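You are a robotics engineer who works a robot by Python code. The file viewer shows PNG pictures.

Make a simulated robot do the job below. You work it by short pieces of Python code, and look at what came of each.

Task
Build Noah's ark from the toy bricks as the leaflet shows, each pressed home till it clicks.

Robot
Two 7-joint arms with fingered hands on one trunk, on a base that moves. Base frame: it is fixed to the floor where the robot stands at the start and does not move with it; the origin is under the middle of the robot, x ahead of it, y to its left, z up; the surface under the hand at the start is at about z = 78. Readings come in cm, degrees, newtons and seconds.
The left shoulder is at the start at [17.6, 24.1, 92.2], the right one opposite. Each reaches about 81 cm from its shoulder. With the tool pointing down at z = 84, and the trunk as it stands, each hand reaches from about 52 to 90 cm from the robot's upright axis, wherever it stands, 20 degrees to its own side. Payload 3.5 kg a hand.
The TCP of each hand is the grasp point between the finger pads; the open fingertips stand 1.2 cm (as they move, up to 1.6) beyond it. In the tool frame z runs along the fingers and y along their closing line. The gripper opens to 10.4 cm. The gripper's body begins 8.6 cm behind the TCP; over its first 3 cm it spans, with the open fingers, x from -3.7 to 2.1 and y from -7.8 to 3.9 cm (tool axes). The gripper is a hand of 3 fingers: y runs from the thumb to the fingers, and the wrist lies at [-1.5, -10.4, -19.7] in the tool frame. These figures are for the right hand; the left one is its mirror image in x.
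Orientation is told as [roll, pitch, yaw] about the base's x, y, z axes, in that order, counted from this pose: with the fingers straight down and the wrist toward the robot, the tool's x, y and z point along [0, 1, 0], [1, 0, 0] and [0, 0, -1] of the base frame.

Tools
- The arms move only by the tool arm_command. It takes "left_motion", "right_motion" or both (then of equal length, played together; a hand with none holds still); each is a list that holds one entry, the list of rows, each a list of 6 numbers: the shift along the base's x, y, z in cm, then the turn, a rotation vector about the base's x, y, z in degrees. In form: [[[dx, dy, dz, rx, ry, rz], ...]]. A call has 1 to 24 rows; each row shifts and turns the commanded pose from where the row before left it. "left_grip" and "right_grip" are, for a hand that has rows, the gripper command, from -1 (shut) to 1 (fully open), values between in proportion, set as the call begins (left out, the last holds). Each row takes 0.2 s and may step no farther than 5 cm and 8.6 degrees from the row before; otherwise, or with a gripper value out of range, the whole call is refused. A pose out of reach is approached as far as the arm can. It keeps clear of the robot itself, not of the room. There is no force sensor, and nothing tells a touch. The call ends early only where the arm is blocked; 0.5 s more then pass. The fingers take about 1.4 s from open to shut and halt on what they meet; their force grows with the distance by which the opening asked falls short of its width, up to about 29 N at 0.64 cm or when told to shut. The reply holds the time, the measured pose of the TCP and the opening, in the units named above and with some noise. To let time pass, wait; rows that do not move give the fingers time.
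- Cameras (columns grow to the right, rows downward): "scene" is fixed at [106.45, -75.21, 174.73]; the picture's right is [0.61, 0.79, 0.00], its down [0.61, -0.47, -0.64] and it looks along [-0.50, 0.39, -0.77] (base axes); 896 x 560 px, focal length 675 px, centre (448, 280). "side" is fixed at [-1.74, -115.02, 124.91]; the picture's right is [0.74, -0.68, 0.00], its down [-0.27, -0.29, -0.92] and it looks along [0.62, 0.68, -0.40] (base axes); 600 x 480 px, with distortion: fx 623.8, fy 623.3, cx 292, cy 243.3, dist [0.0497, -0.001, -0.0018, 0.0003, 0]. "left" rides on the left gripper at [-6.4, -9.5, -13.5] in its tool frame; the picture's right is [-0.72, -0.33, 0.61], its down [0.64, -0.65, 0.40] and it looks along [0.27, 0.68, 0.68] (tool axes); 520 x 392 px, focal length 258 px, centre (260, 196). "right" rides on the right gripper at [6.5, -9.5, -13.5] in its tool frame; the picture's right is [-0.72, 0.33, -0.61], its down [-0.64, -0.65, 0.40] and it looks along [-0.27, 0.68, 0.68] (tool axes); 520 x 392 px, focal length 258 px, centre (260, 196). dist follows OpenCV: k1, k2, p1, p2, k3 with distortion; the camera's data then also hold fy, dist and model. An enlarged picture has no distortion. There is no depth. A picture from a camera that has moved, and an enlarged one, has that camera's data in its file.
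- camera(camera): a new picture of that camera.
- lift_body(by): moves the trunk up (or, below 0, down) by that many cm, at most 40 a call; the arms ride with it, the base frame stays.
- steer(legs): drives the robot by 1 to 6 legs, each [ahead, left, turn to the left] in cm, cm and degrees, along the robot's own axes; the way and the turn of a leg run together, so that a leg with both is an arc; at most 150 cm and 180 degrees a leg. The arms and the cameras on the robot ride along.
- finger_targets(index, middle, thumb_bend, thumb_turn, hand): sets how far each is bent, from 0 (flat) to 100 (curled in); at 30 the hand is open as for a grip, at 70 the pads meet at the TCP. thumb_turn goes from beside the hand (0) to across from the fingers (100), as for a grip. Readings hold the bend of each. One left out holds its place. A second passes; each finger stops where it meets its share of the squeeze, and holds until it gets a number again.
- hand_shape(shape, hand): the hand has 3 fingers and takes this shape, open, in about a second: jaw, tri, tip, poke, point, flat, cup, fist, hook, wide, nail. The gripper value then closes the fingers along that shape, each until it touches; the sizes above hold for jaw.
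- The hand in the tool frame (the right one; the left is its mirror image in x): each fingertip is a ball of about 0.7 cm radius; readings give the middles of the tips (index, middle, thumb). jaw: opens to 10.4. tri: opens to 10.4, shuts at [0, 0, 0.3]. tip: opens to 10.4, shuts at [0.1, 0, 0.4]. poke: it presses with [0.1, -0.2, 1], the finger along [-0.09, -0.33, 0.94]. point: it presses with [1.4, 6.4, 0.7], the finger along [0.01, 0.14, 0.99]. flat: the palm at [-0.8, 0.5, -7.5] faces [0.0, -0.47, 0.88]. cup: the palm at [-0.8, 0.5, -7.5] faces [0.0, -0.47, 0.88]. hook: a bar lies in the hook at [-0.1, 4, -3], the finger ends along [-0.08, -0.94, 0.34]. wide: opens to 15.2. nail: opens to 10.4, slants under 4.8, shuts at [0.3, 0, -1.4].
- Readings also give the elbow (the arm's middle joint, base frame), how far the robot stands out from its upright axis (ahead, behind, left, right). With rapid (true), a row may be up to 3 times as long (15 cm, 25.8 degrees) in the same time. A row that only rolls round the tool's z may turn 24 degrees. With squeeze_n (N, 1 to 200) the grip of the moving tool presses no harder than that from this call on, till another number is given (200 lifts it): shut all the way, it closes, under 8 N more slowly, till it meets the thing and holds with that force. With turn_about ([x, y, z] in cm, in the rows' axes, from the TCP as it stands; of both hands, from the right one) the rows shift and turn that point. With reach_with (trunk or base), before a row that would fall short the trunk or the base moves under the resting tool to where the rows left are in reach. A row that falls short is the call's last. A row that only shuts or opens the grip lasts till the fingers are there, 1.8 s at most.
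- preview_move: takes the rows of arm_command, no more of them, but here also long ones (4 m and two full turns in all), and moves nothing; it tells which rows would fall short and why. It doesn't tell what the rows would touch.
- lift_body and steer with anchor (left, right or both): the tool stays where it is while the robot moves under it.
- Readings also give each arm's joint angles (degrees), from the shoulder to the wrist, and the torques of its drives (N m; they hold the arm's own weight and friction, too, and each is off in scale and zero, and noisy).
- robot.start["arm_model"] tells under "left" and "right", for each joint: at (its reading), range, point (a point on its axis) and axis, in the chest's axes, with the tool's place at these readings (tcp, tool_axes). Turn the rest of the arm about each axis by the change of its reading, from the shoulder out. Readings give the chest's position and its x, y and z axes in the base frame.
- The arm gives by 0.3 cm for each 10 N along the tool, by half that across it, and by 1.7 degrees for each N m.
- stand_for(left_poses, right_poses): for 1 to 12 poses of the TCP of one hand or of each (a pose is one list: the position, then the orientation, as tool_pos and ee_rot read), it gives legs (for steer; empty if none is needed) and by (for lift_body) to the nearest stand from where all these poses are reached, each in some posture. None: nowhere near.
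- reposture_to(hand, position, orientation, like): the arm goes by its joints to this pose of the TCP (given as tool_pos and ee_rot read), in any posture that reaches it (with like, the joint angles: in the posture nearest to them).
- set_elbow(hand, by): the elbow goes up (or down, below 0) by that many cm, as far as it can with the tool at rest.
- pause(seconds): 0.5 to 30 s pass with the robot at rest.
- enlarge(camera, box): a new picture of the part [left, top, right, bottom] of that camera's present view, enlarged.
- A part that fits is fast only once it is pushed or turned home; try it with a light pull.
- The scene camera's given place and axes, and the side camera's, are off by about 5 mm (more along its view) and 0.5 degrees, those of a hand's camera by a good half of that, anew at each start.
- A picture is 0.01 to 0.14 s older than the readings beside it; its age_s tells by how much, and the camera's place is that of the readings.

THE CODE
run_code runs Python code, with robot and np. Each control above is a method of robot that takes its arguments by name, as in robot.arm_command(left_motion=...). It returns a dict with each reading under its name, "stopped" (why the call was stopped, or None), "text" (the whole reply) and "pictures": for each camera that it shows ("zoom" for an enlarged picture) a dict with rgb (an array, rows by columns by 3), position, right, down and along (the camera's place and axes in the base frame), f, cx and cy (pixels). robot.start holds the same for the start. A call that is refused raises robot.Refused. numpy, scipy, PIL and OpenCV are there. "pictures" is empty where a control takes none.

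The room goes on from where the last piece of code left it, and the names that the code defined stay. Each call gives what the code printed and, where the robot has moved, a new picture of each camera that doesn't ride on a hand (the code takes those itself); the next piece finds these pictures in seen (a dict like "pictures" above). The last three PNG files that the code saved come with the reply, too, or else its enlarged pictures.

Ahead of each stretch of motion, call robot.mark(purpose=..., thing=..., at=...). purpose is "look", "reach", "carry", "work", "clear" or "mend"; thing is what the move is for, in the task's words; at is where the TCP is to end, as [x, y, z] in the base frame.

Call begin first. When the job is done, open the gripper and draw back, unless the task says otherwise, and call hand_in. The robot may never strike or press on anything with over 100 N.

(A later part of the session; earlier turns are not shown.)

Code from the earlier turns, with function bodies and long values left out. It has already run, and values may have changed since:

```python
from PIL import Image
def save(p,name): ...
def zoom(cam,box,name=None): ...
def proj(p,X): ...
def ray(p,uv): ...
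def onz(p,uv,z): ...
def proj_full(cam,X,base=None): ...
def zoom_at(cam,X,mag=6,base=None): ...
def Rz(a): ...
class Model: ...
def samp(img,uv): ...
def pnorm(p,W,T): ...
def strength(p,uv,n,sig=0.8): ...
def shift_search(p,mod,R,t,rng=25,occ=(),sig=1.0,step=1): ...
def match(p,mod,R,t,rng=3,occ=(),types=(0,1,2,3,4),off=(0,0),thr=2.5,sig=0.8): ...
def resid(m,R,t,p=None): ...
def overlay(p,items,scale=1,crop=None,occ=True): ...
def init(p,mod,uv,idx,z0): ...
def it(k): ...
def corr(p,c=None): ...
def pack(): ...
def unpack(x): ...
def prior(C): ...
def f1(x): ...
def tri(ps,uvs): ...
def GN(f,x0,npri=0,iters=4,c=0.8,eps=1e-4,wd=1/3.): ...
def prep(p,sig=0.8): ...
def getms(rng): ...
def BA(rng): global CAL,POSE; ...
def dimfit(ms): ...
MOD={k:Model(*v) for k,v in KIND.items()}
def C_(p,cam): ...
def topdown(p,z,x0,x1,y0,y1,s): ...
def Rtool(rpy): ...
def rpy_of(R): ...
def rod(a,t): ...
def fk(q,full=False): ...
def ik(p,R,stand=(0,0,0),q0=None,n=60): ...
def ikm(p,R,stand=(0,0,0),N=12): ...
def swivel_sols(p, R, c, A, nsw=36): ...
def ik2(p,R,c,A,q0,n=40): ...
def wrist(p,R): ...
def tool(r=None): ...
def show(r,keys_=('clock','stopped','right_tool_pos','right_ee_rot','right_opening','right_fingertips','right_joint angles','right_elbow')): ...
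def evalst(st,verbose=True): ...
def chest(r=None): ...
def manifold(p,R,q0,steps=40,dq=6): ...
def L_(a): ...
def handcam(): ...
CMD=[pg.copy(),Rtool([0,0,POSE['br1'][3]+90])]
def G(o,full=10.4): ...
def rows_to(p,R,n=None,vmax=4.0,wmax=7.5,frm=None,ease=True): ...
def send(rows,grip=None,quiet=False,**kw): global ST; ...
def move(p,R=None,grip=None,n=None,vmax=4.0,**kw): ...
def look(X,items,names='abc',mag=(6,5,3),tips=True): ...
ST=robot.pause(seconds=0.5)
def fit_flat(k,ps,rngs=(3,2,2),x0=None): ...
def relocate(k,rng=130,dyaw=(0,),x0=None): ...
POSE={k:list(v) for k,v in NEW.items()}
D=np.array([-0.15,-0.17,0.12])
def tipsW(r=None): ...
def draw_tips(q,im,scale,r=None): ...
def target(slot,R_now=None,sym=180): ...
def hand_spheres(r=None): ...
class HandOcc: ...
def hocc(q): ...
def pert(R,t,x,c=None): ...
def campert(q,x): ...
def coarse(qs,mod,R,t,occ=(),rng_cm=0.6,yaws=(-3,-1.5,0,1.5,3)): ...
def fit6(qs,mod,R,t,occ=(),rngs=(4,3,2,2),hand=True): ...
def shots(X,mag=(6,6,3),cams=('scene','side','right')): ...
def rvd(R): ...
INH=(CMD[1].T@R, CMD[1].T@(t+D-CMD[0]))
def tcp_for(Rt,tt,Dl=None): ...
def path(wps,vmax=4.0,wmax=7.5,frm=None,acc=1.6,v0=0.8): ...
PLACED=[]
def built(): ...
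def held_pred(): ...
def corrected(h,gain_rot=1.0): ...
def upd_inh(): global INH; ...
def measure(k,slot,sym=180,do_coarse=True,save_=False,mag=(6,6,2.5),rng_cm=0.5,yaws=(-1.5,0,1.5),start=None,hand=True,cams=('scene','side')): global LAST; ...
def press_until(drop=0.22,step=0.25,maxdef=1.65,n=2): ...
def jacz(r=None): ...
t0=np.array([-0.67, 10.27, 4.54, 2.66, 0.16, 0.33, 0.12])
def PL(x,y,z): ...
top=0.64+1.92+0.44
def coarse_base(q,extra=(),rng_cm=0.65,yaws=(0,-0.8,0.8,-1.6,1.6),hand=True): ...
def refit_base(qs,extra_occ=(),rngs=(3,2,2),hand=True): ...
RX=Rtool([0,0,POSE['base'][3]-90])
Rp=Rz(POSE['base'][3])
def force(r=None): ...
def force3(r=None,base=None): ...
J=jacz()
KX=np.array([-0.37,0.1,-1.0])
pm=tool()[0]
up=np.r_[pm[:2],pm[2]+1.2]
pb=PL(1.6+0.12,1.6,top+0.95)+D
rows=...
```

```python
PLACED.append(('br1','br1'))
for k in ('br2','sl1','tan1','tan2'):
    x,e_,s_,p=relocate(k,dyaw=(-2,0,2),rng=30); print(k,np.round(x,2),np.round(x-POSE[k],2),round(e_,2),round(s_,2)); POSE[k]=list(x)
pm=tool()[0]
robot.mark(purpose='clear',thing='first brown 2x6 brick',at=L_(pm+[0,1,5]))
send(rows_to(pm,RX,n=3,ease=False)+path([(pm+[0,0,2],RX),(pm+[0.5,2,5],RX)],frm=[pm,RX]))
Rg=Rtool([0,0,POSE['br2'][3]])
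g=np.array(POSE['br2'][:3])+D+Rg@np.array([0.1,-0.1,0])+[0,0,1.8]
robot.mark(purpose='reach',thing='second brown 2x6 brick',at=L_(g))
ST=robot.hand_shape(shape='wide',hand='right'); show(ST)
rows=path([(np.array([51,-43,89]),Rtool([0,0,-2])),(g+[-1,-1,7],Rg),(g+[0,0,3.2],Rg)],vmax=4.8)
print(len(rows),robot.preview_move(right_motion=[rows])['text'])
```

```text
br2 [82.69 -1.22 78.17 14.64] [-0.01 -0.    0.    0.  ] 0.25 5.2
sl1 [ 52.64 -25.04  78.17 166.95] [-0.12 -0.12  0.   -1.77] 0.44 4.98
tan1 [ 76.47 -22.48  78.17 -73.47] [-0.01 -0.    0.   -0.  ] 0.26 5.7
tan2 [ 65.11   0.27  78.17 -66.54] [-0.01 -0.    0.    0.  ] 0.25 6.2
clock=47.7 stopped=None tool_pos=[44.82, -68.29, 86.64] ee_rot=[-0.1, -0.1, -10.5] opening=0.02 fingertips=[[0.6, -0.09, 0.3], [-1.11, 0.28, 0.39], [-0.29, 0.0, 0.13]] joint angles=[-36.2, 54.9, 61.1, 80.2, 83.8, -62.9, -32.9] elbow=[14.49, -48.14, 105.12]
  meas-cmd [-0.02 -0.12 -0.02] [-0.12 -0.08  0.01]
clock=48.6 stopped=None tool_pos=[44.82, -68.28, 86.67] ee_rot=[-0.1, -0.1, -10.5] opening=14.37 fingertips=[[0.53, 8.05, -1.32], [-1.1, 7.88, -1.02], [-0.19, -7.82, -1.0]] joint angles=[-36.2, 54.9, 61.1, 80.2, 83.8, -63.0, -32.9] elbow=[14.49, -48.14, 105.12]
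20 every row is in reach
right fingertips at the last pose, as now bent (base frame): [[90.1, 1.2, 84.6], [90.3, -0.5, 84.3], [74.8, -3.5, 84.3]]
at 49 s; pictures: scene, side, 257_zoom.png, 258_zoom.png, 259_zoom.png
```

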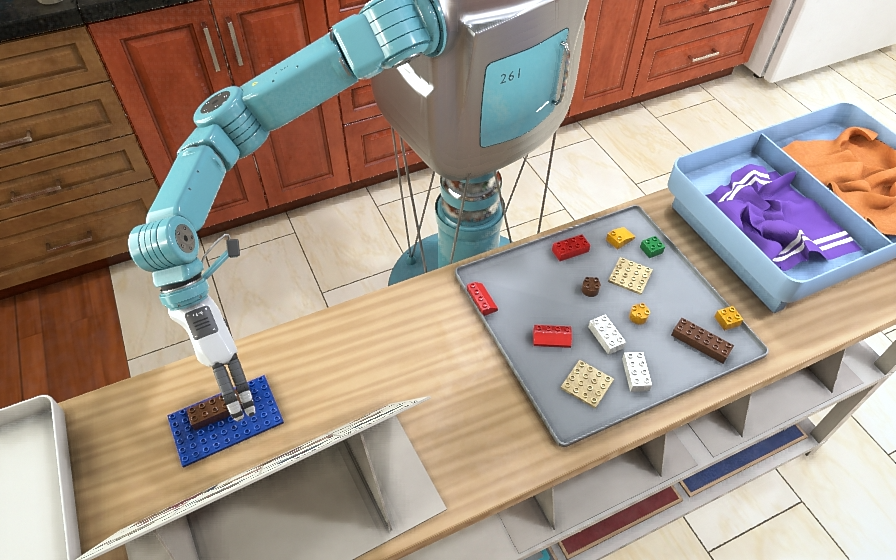

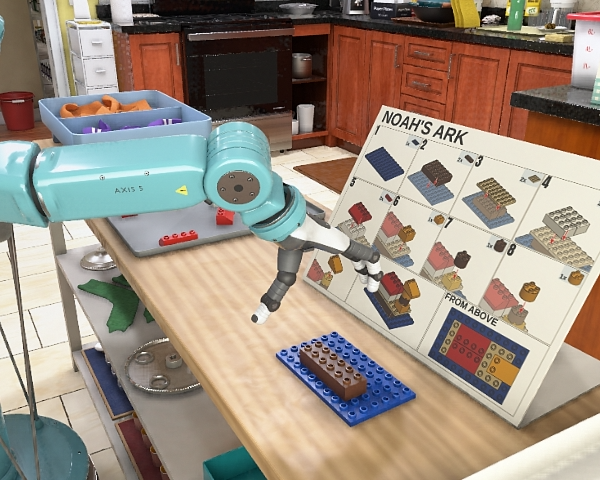

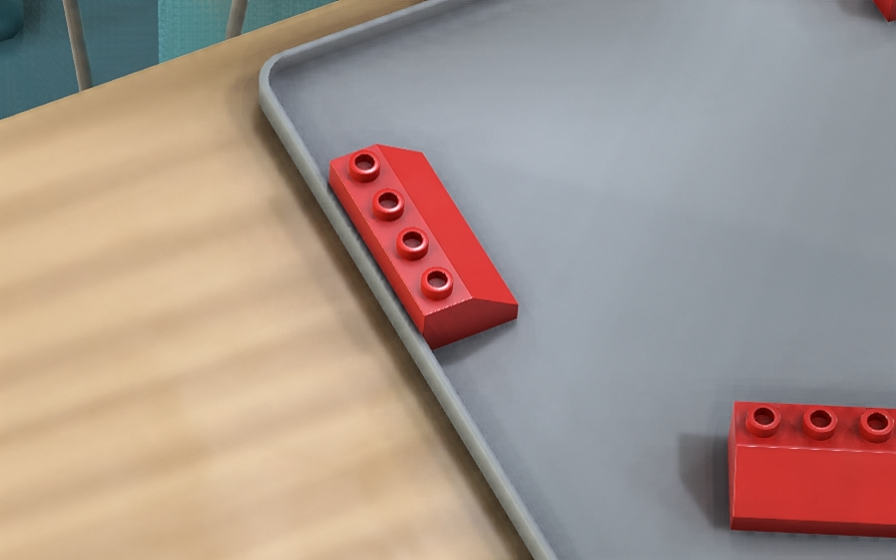

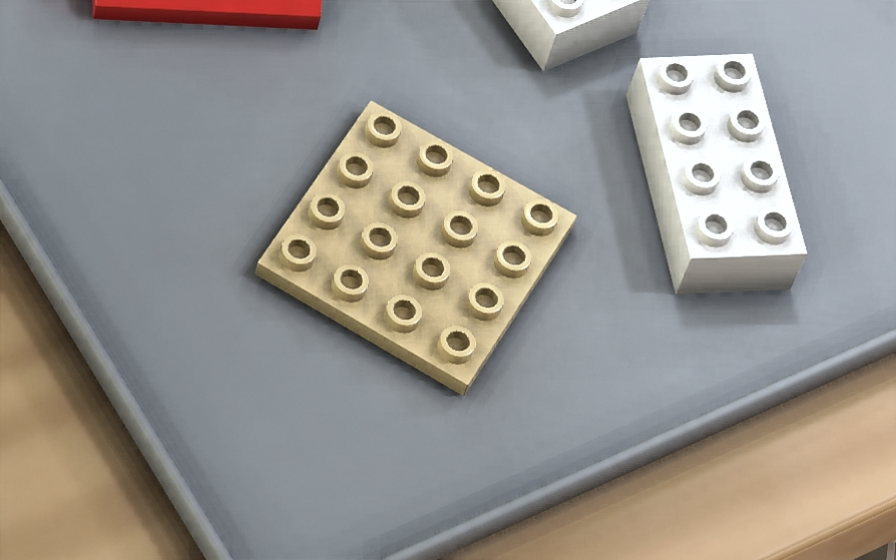

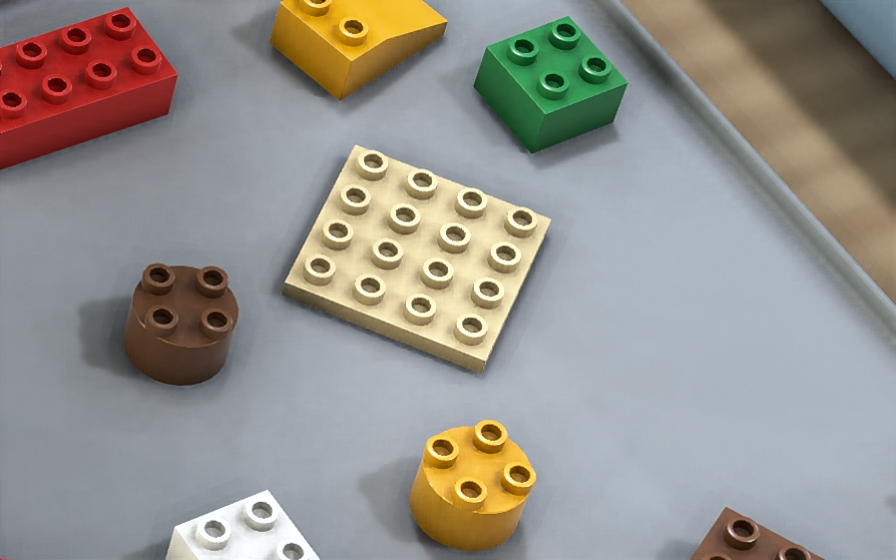

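```python
send(rows,grip=G(11.5,15.2))
def gaps(k):
    mod,R,t=it(k); T=(tipsW()-D-t)@R; print('tips in brick frame',np.round(T,2).tolist())
gaps('br2')
qs=look(np.r_[POSE['br2'][:2],81],[it('br2')],mag=(6,6,2))
```

```text
clock=53.5 stopped=None tool_pos=[82.6, -1.28, 83.37] ee_rot=[-0.3, 0.0, 14.6] opening=11.61 fingertips=[[0.61, 6.38, 0.08], [-1.15, 6.57, 0.15], [0.15, -6.5, -0.25]] joint angles=[63.5, 2.8, -47.7, 59.5, 23.4, -65.5, 26.0] elbow=[49.99, -21.26, 100.95]
  meas-cmd [0.19 0.04 0.08] [-0.29 -0.08 -0.04]
tips in brick frame [[6.47, 0.69, 4.99], [6.66, -1.07, 4.93], [-6.41, 0.24, 5.33]]
at 53 s; pictures: scene, side, a.png, b.png, c.png
```

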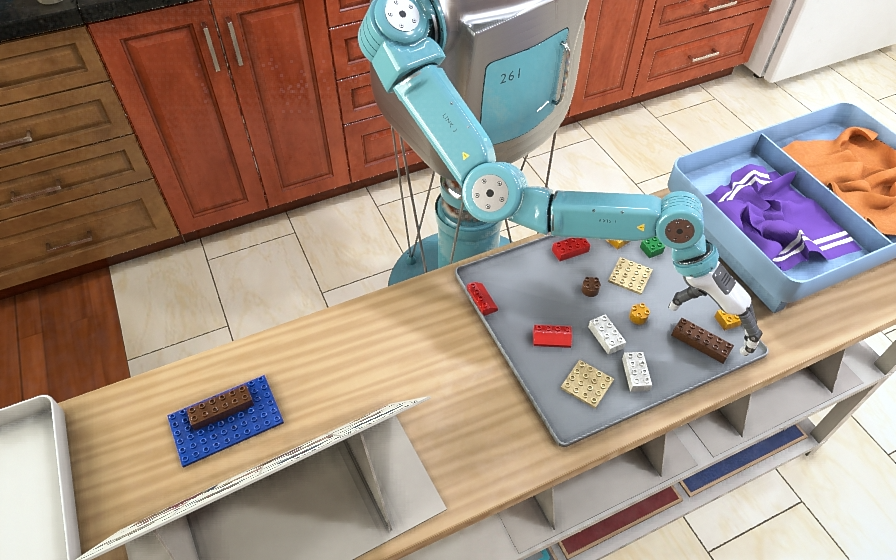

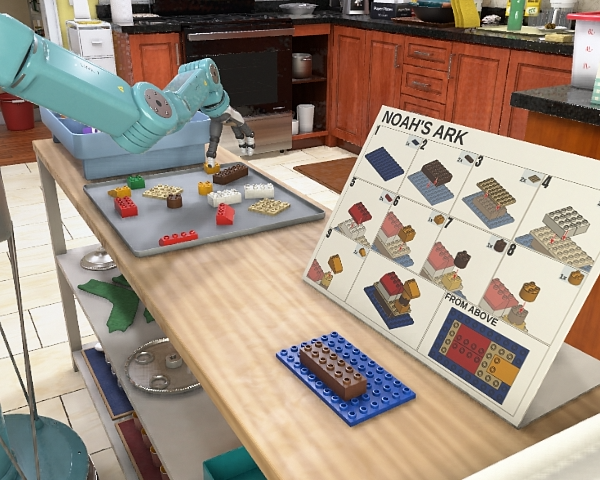

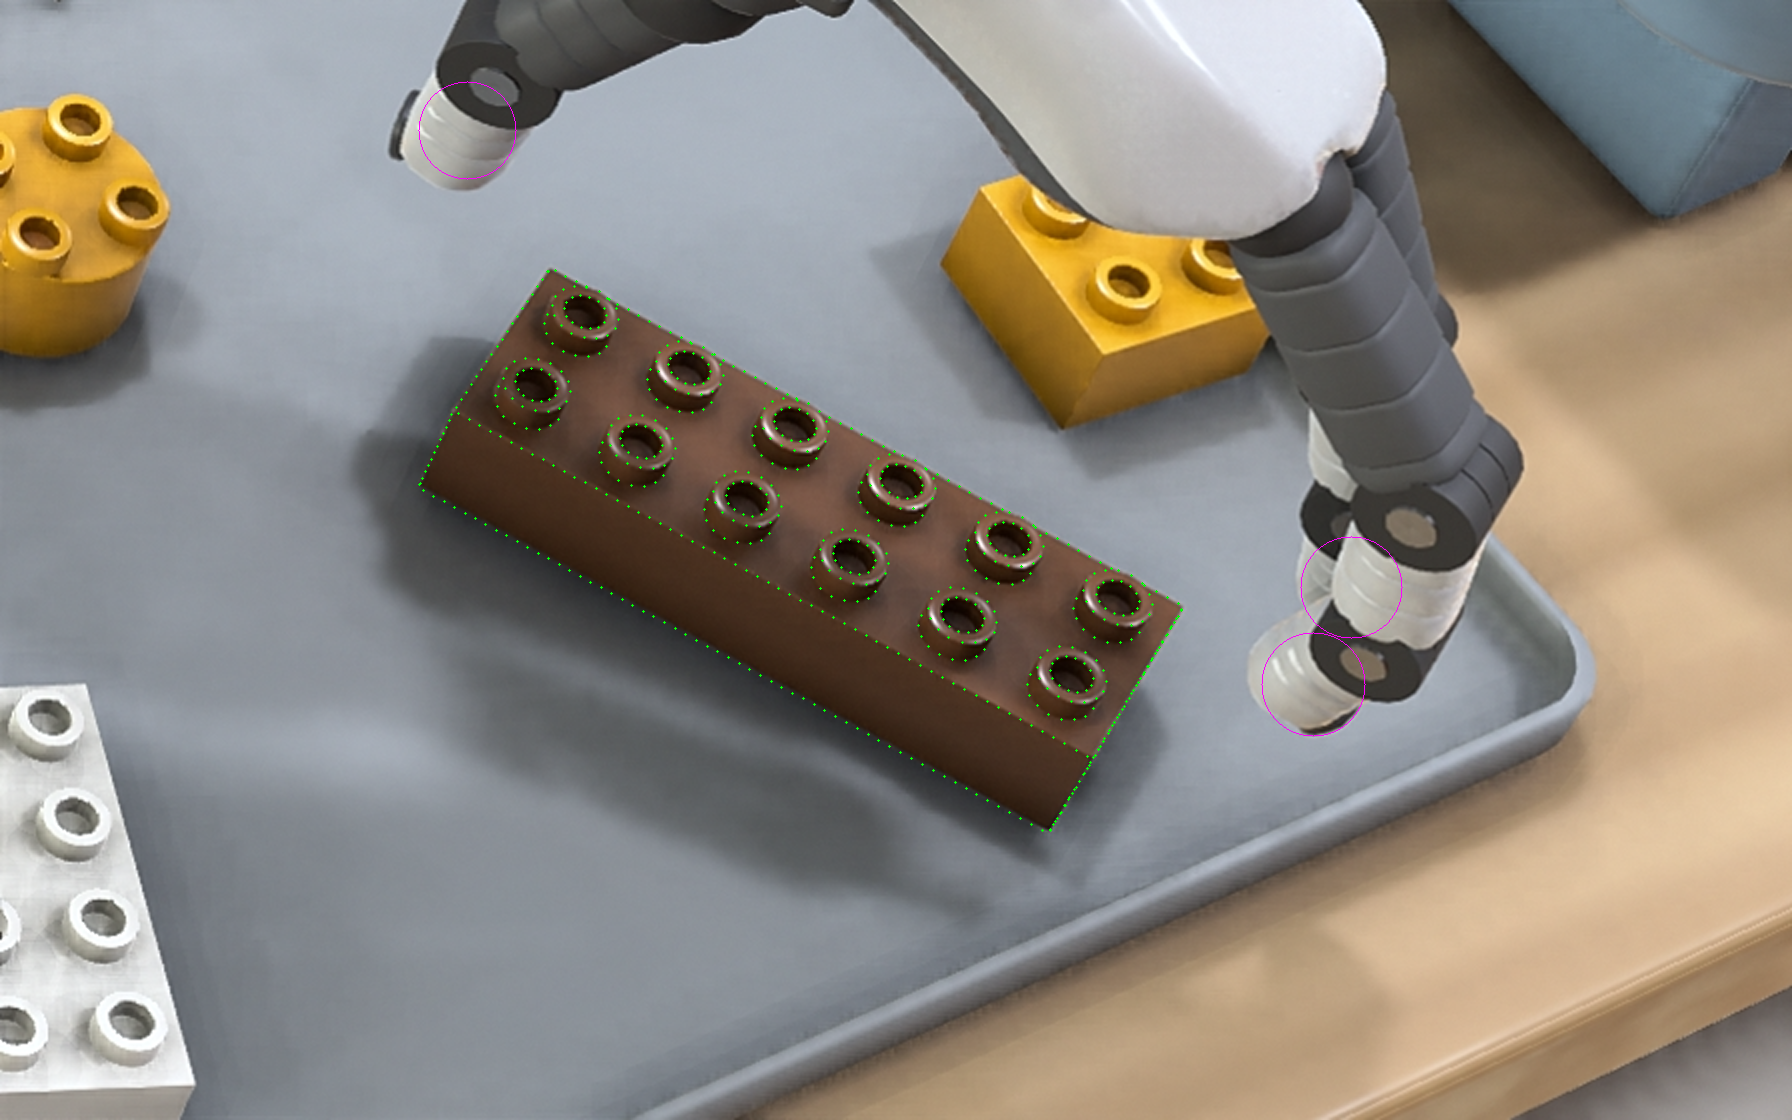

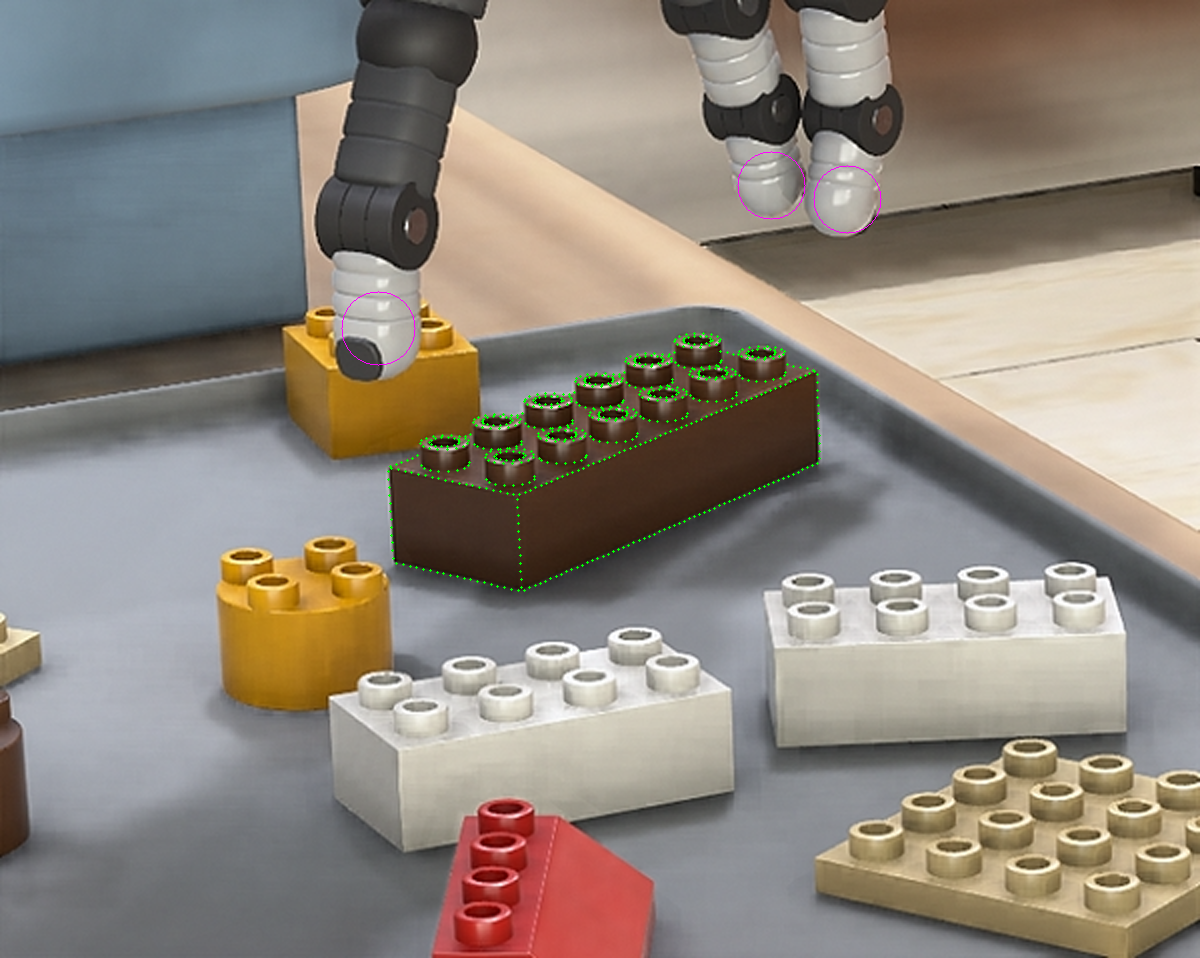

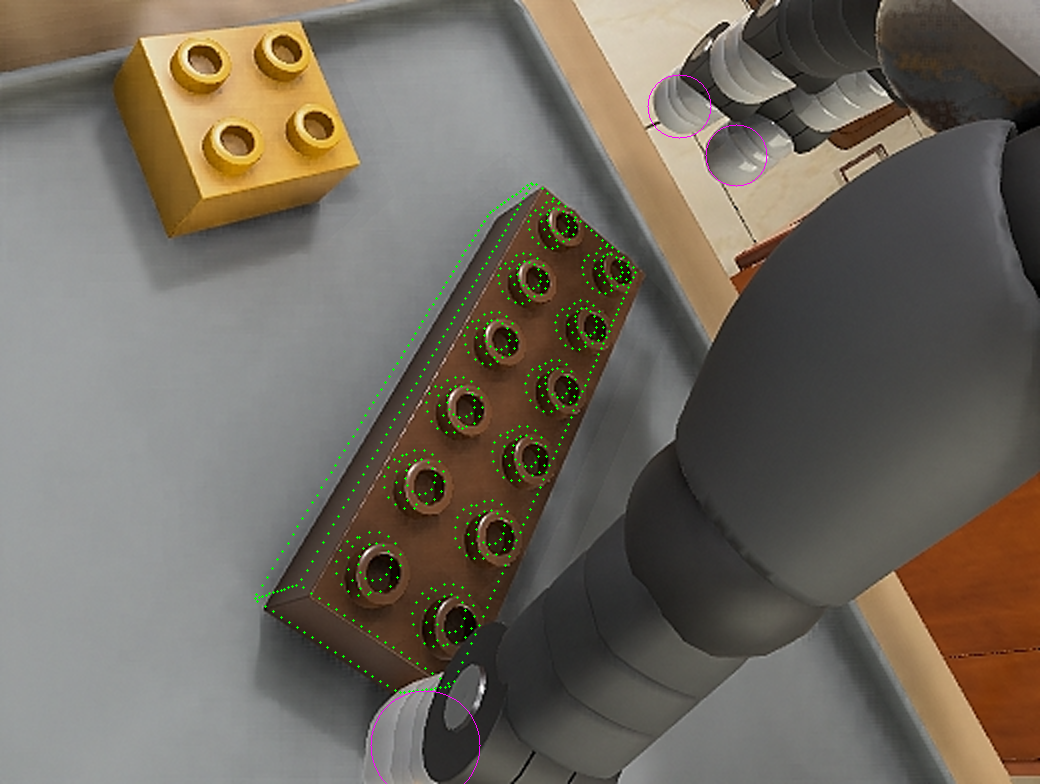

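```python
move(g+[0,0,-0.08],n=5); gaps('br2')
send([[0]*6],grip=-1); print(ST['right_bend']); gaps('br2')
def inhand(k,occ=(),save_=True,rng_cm=0.6,yaws=(-3,-1.5,0,1.5,3)):
    global INH,LAST
    qs=shots(np.array(POSE[k][:3])+[0,0,1],(6,6,2.5))
    R,t,e_=coarse(qs[:2],MOD[k],*it(k)[1:],occ=occ,rng_cm=rng_cm,yaws=yaws); R,t,info,sd_=fit6(qs[:2],MOD[k],R,t,occ=occ)
    print('moved by',np.round(t-it(k)[2],2),np.round(rvd(R@it(k)[1].T),2),info,np.round(sd_,2))
    LAST=dict(R=R,t=t,qs=qs); upd_inh(); print('in hand',np.round(INH[1],2))
    if save_:
        for q,n in zip(qs,'abc'): Image.fromarray(overlay(q,[(MOD[k],R,t)],1.5)).save(n+'.png')
inhand('br2')
```

```text
clock=54.9 stopped=None tool_pos=[82.43, -1.34, 80.17] ee_rot=[-0.1, -0.4, 14.7] opening=11.62 fingertips=[[0.61, 6.38, 0.08], [-1.15, 6.57, 0.15], [0.15, -6.5, -0.25]] joint angles=[61.3, 2.0, -48.3, 55.6, 21.8, -60.1, 25.9] elbow=[49.16, -20.85, 99.84]
  meas-cmd [ 0.02 -0.02  0.16] [ 0.   -0.41  0.06]
tips in brick frame [[6.29, 0.69, 1.84], [6.48, -1.07, 1.78], [-6.59, 0.22, 2.08]]
clock=56.3 stopped=None tool_pos=[82.38, -1.28, 80.0] ee_rot=[-0.1, -0.1, 14.5] opening=9.35 fingertips=[[0.59, 5.41, 0.43], [-1.1, 5.39, 0.46], [0.11, -5.8, 0.18]] joint angles=[61.4, 1.9, -48.2, 55.2, 22.0, -60.1, 25.7] elbow=[49.0, -20.54, 100.04]
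  meas-cmd [-0.03  0.04 -0.01] [-0.07 -0.12 -0.14]
[34.0, 35.0, 33.0, 97.0]
tips in brick frame [[5.29, 0.72, 1.29], [5.26, -0.97, 1.26], [-5.92, 0.27, 1.52]]
moved by [-0.28 -0.08  0.05] [-1.22 -0.24  0.2 ] [('scene', 686, 0.26), ('side', 587, 0.5)] [0.01 0.01 0.01 0.29 0.16 0.16]
in hand [-0.14 -0.17  1.66]
at 56 s; pictures: scene, side, a.png, b.png, c.png
```

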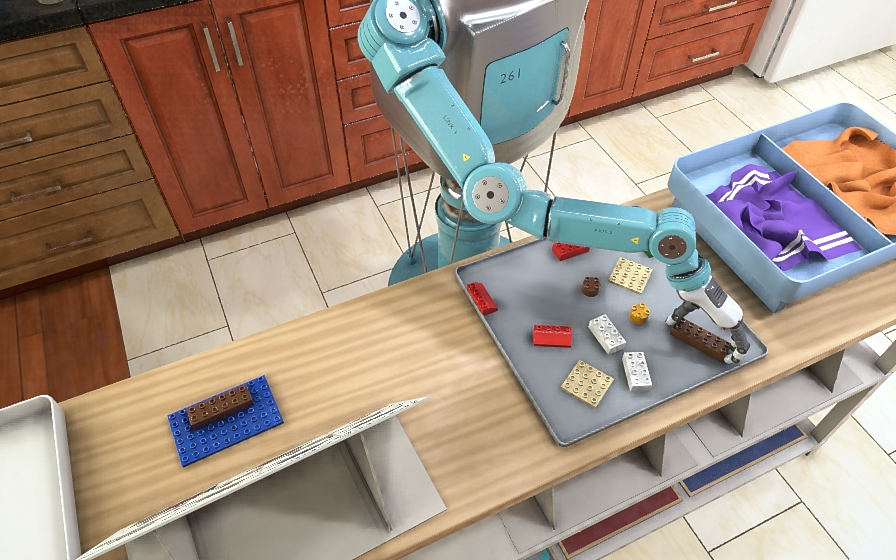

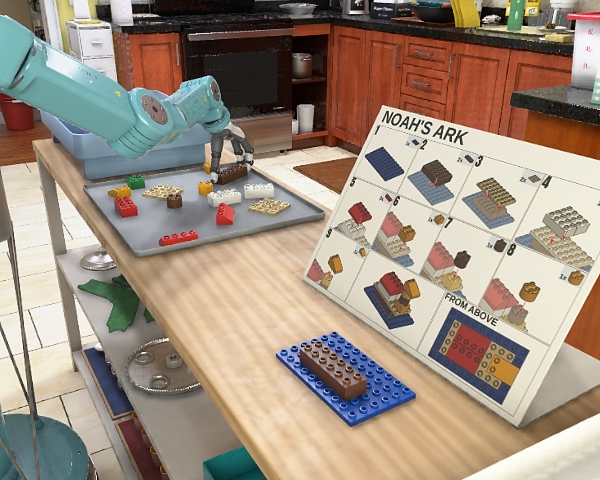

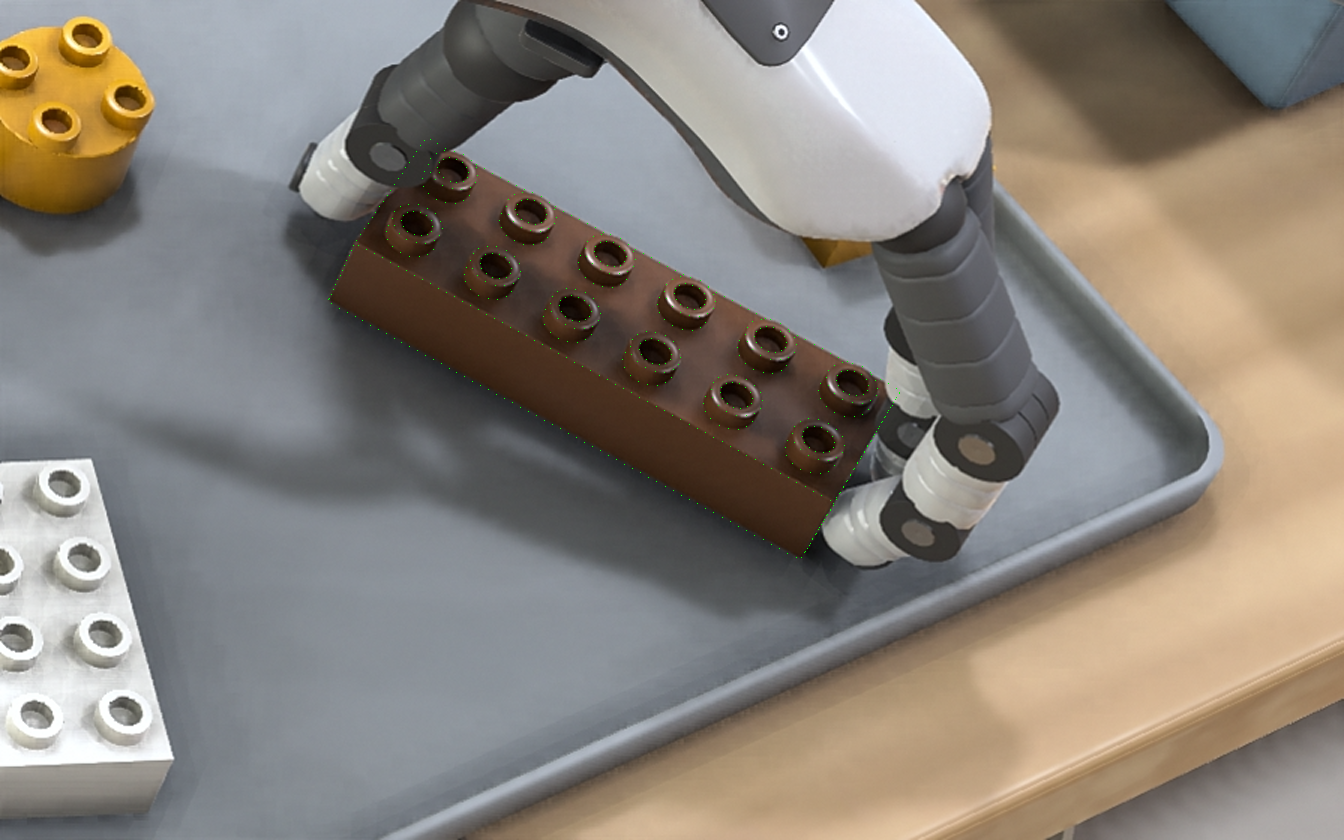

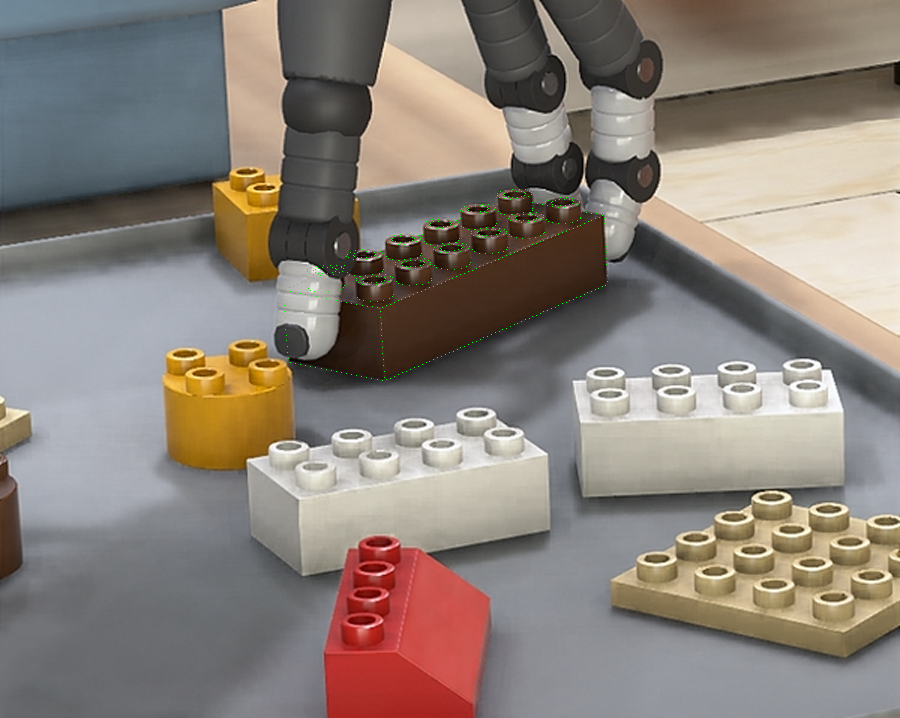

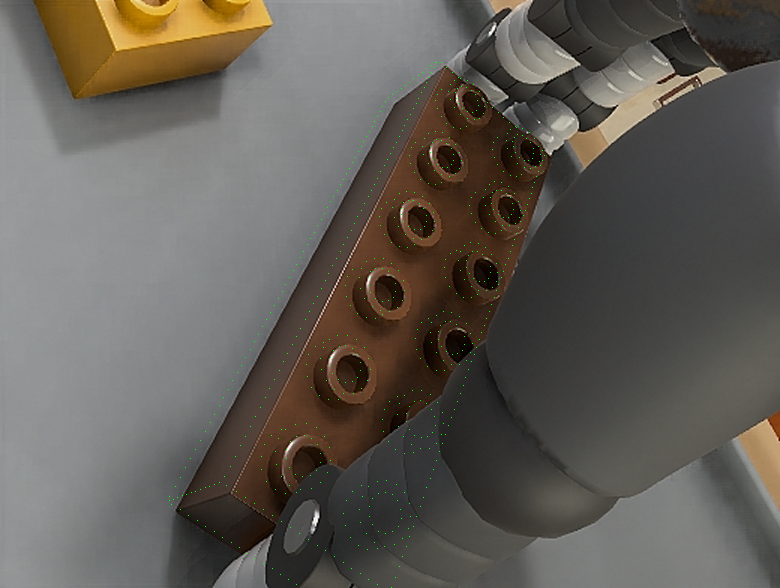

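```python
Rt,tt=target('br2',Rz(-115)@LAST['R']); Rp=Rz(POSE['base'][3])
pH,RH=tcp_for(Rt,tt+Rp@[0,-0.6,1.25]); print(pH,rpy_of(RH))
rows=path([(CMD[0]+[-0.5,-0.5,6],CMD[1]),(np.array([53,-45,87]),Rtool([0,0,-45])),(pH+[0,1,4.5],RH),(pH,RH)],vmax=4.8,wmax=8.3)
pv=robot.preview_move(right_motion=[rows[:24]])['text']; print(len(rows),pv)
def send_long(rows,grip=None,**kw):
    for i in range(0,len(rows),24):
        send(rows[i:i+24],grip if i==0 else None,**kw)
        if ST['stopped']: break
```

```text
[ 47.87034256 -72.91708311  81.44809856] [   1.14374372   -0.17204499 -100.49635225]
23 every row is in reach
right fingertips at the last pose, as now bent (base frame): [[47.5, -78.4, 81.1], [45.8, -78.0, 81.1], [49.0, -67.4, 81.3]]
at 56 s; pictures: scene, side
```

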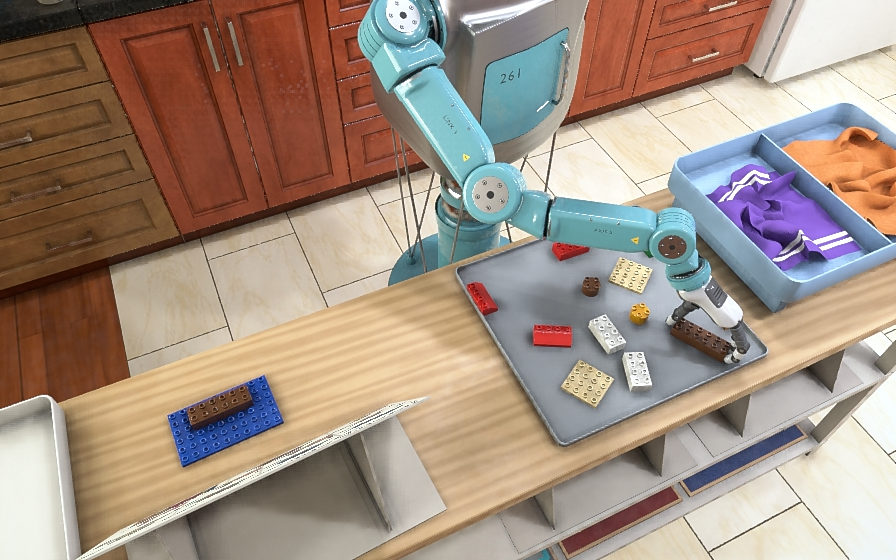

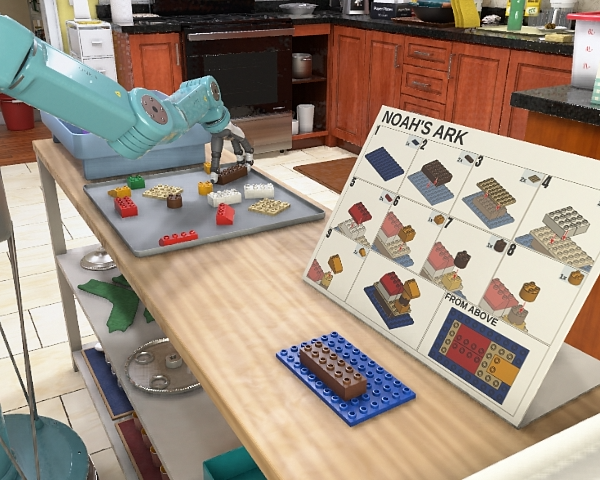

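```python
pH,RH=tcp_for(Rt,tt+Rp@[0,-0.8,1.3])
rows=path([(CMD[0]+[-0.5,-0.5,6],CMD[1]),(np.array([53,-45,87]),Rtool([0,0,-45])),(pH+[0.5,0.5,4.5],RH),(pH,RH)],vmax=4.8,wmax=8.3,v0=0.6,acc=1.4)
print(len(rows))
robot.mark(purpose='carry',thing='second brown 2x6 brick',at=L_(tcp_for(Rt,tt)[0]))
send_long(rows); print(ST['right_joint torques'])
_=measure('br2','br2',save_=True,rng_cm=0.6); print('pred-meas',np.round(held_pred()[1]-LAST['t'],2))
```

```text
23
clock=61.3 stopped=None tool_pos=[48.06, -73.06, 81.52] ee_rot=[1.4, -0.1, -100.6] opening=9.03 fingertips=[[0.65, 5.02, 0.39], [-1.09, 5.14, 0.46], [0.05, -5.44, 0.33]] joint angles=[-5.9, 62.3, 21.7, 75.2, 26.4, -79.7, 82.2] elbow=[23.3, -49.33, 103.42]
  meas-cmd [-0.01 -0.11  0.02] [ 0.02 -0.27 -0.1 ]
[2.38, 12.24, 5.21, 2.79, -0.7, 0.15, 0.09]
base moved [0.07 0.07 0.   0.05] 0.49 | held-seat [-0.341 -0.741  1.192] turn [-1.78  0.14 -0.24] [('scene', 620, 0.26), ('side', 544, 0.52)] sd [0.11 0.22 0.08]
pred-meas [0.05 0.15 0.13]
at 61 s; pictures: scene, side, a.png, b.png
```

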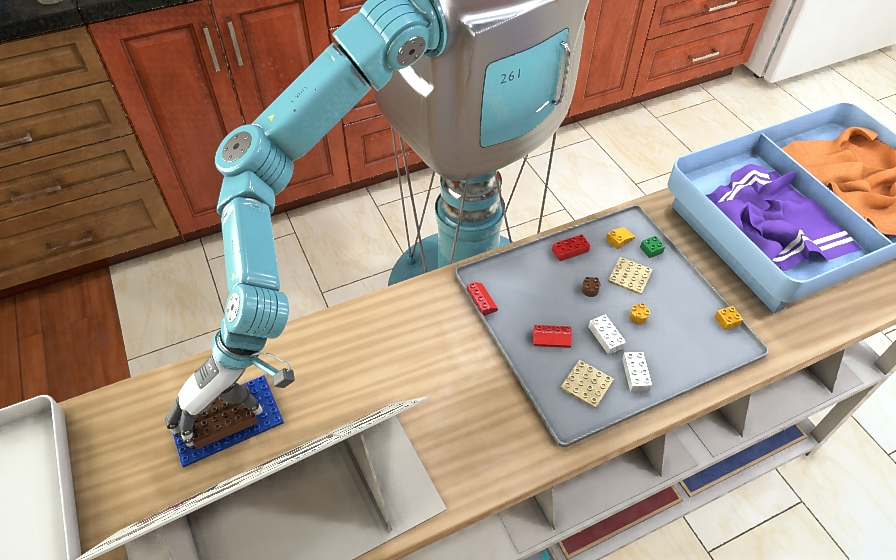

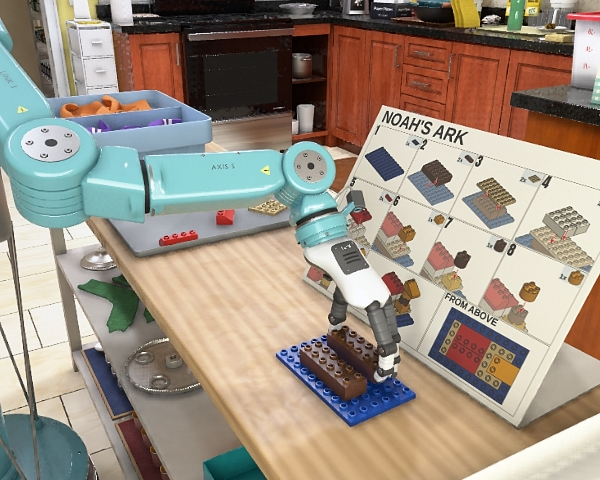

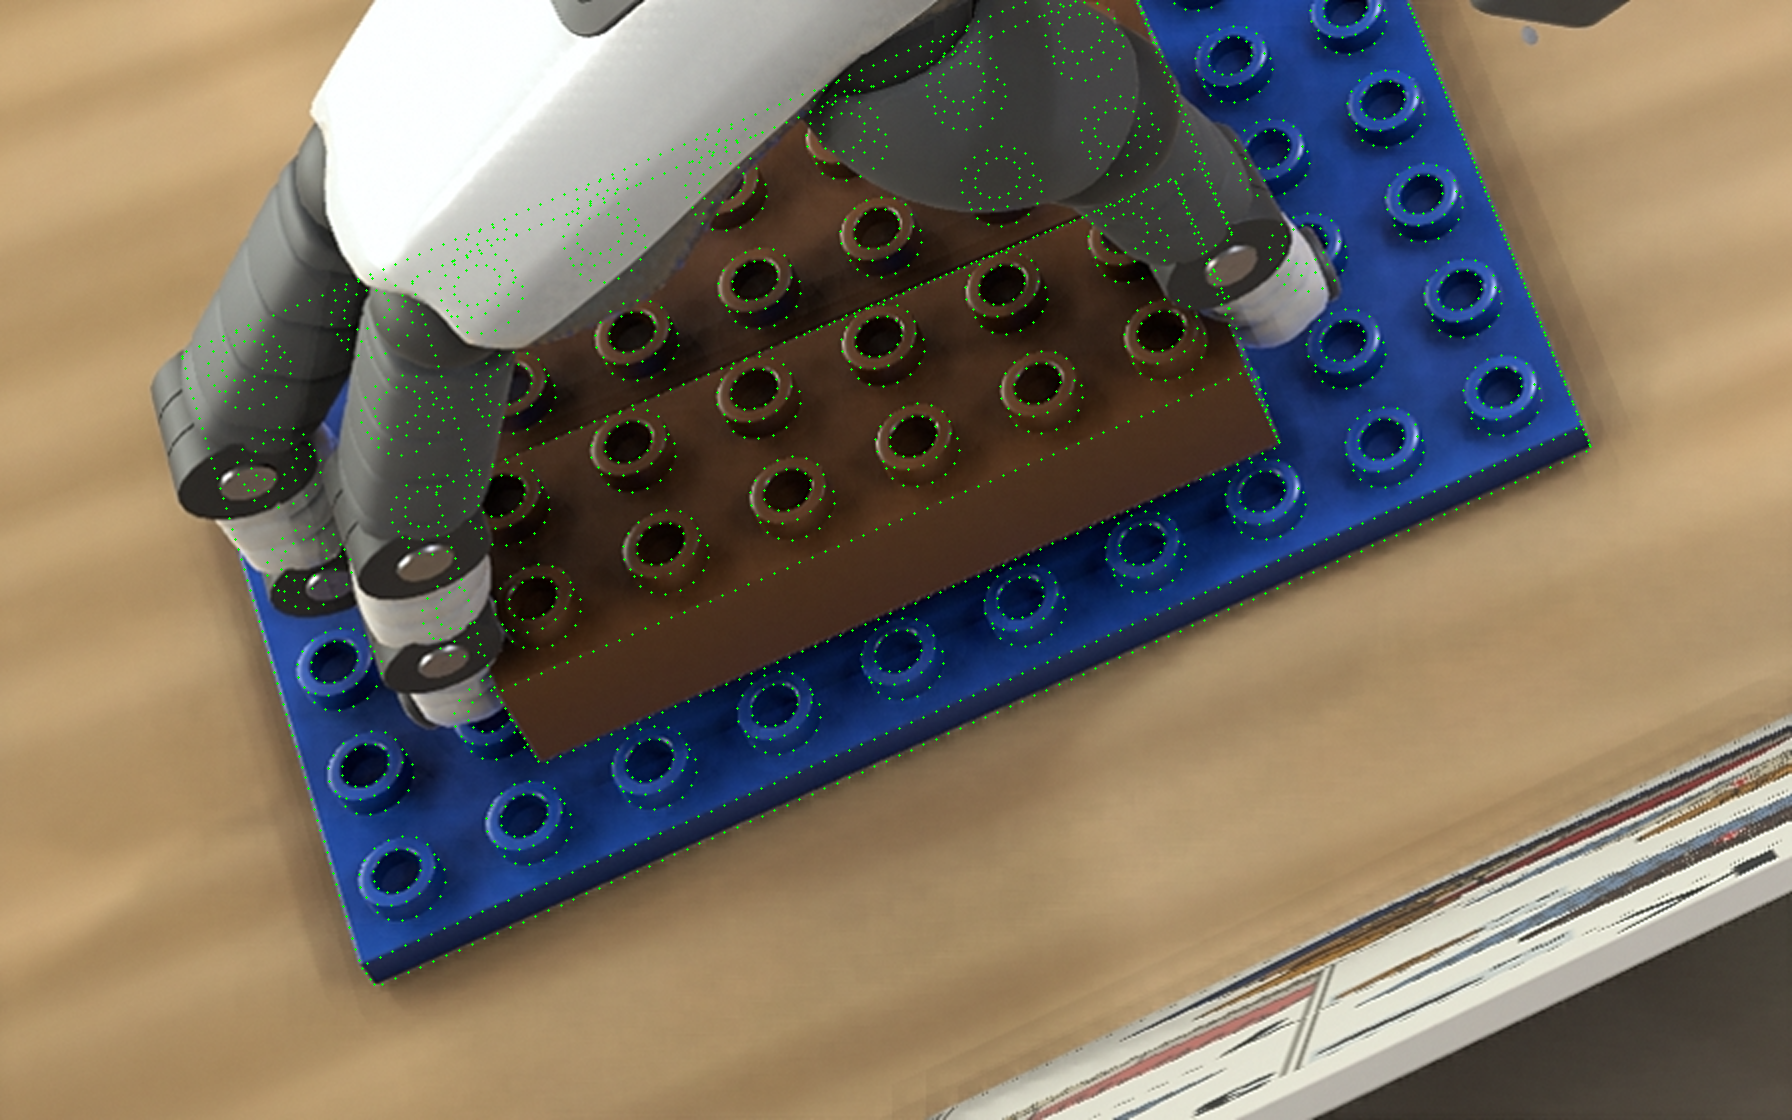

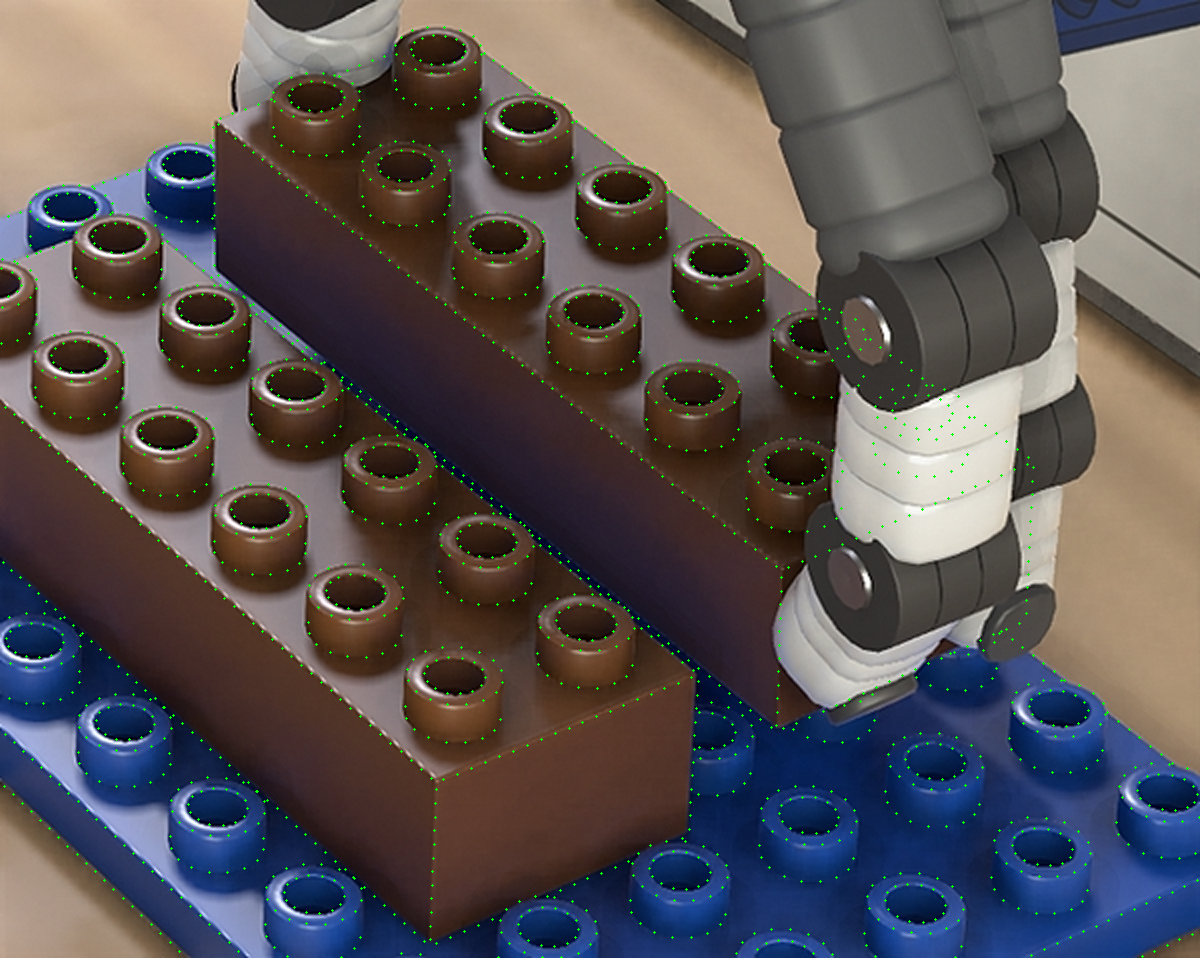

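```python
upd_inh()
p_,R_=corrected(0.7); p_=p_+Rp@[0,-0.08,0]
move(p_,R_,n=4); t0=np.array(ST['right_joint torques']); print(t0)
_=measure('br2','br2',rng_cm=0.3,yaws=(0,))
```

```text
clock=62.3 stopped=None tool_pos=[47.57, -72.58, 81.01] ee_rot=[-0.4, 0.2, -100.1] opening=9.03 fingertips=[[0.65, 5.02, 0.39], [-1.09, 5.14, 0.46], [0.05, -5.44, 0.33]] joint angles=[-6.2, 62.2, 21.2, 75.5, 26.6, -80.5, 81.5] elbow=[22.99, -49.1, 103.44]
  meas-cmd [ 0.04 -0.07  0.01] [ 0.2  -0.28  0.15]
[ 2.93 12.06  4.9   2.67 -0.63 -0.03  0.04]
base moved [-0.   -0.    0.    0.01] 0.49 | held-seat [-0.025 -0.141  0.752] turn [ 0.1  -0.07  0.3 ] [('scene', 630, 0.25), ('side', 478, 0.5)] sd [0.12 0.23 0.09]
at 62 s; pictures: scene, side, 284_zoom.png, 285_zoom.png
```

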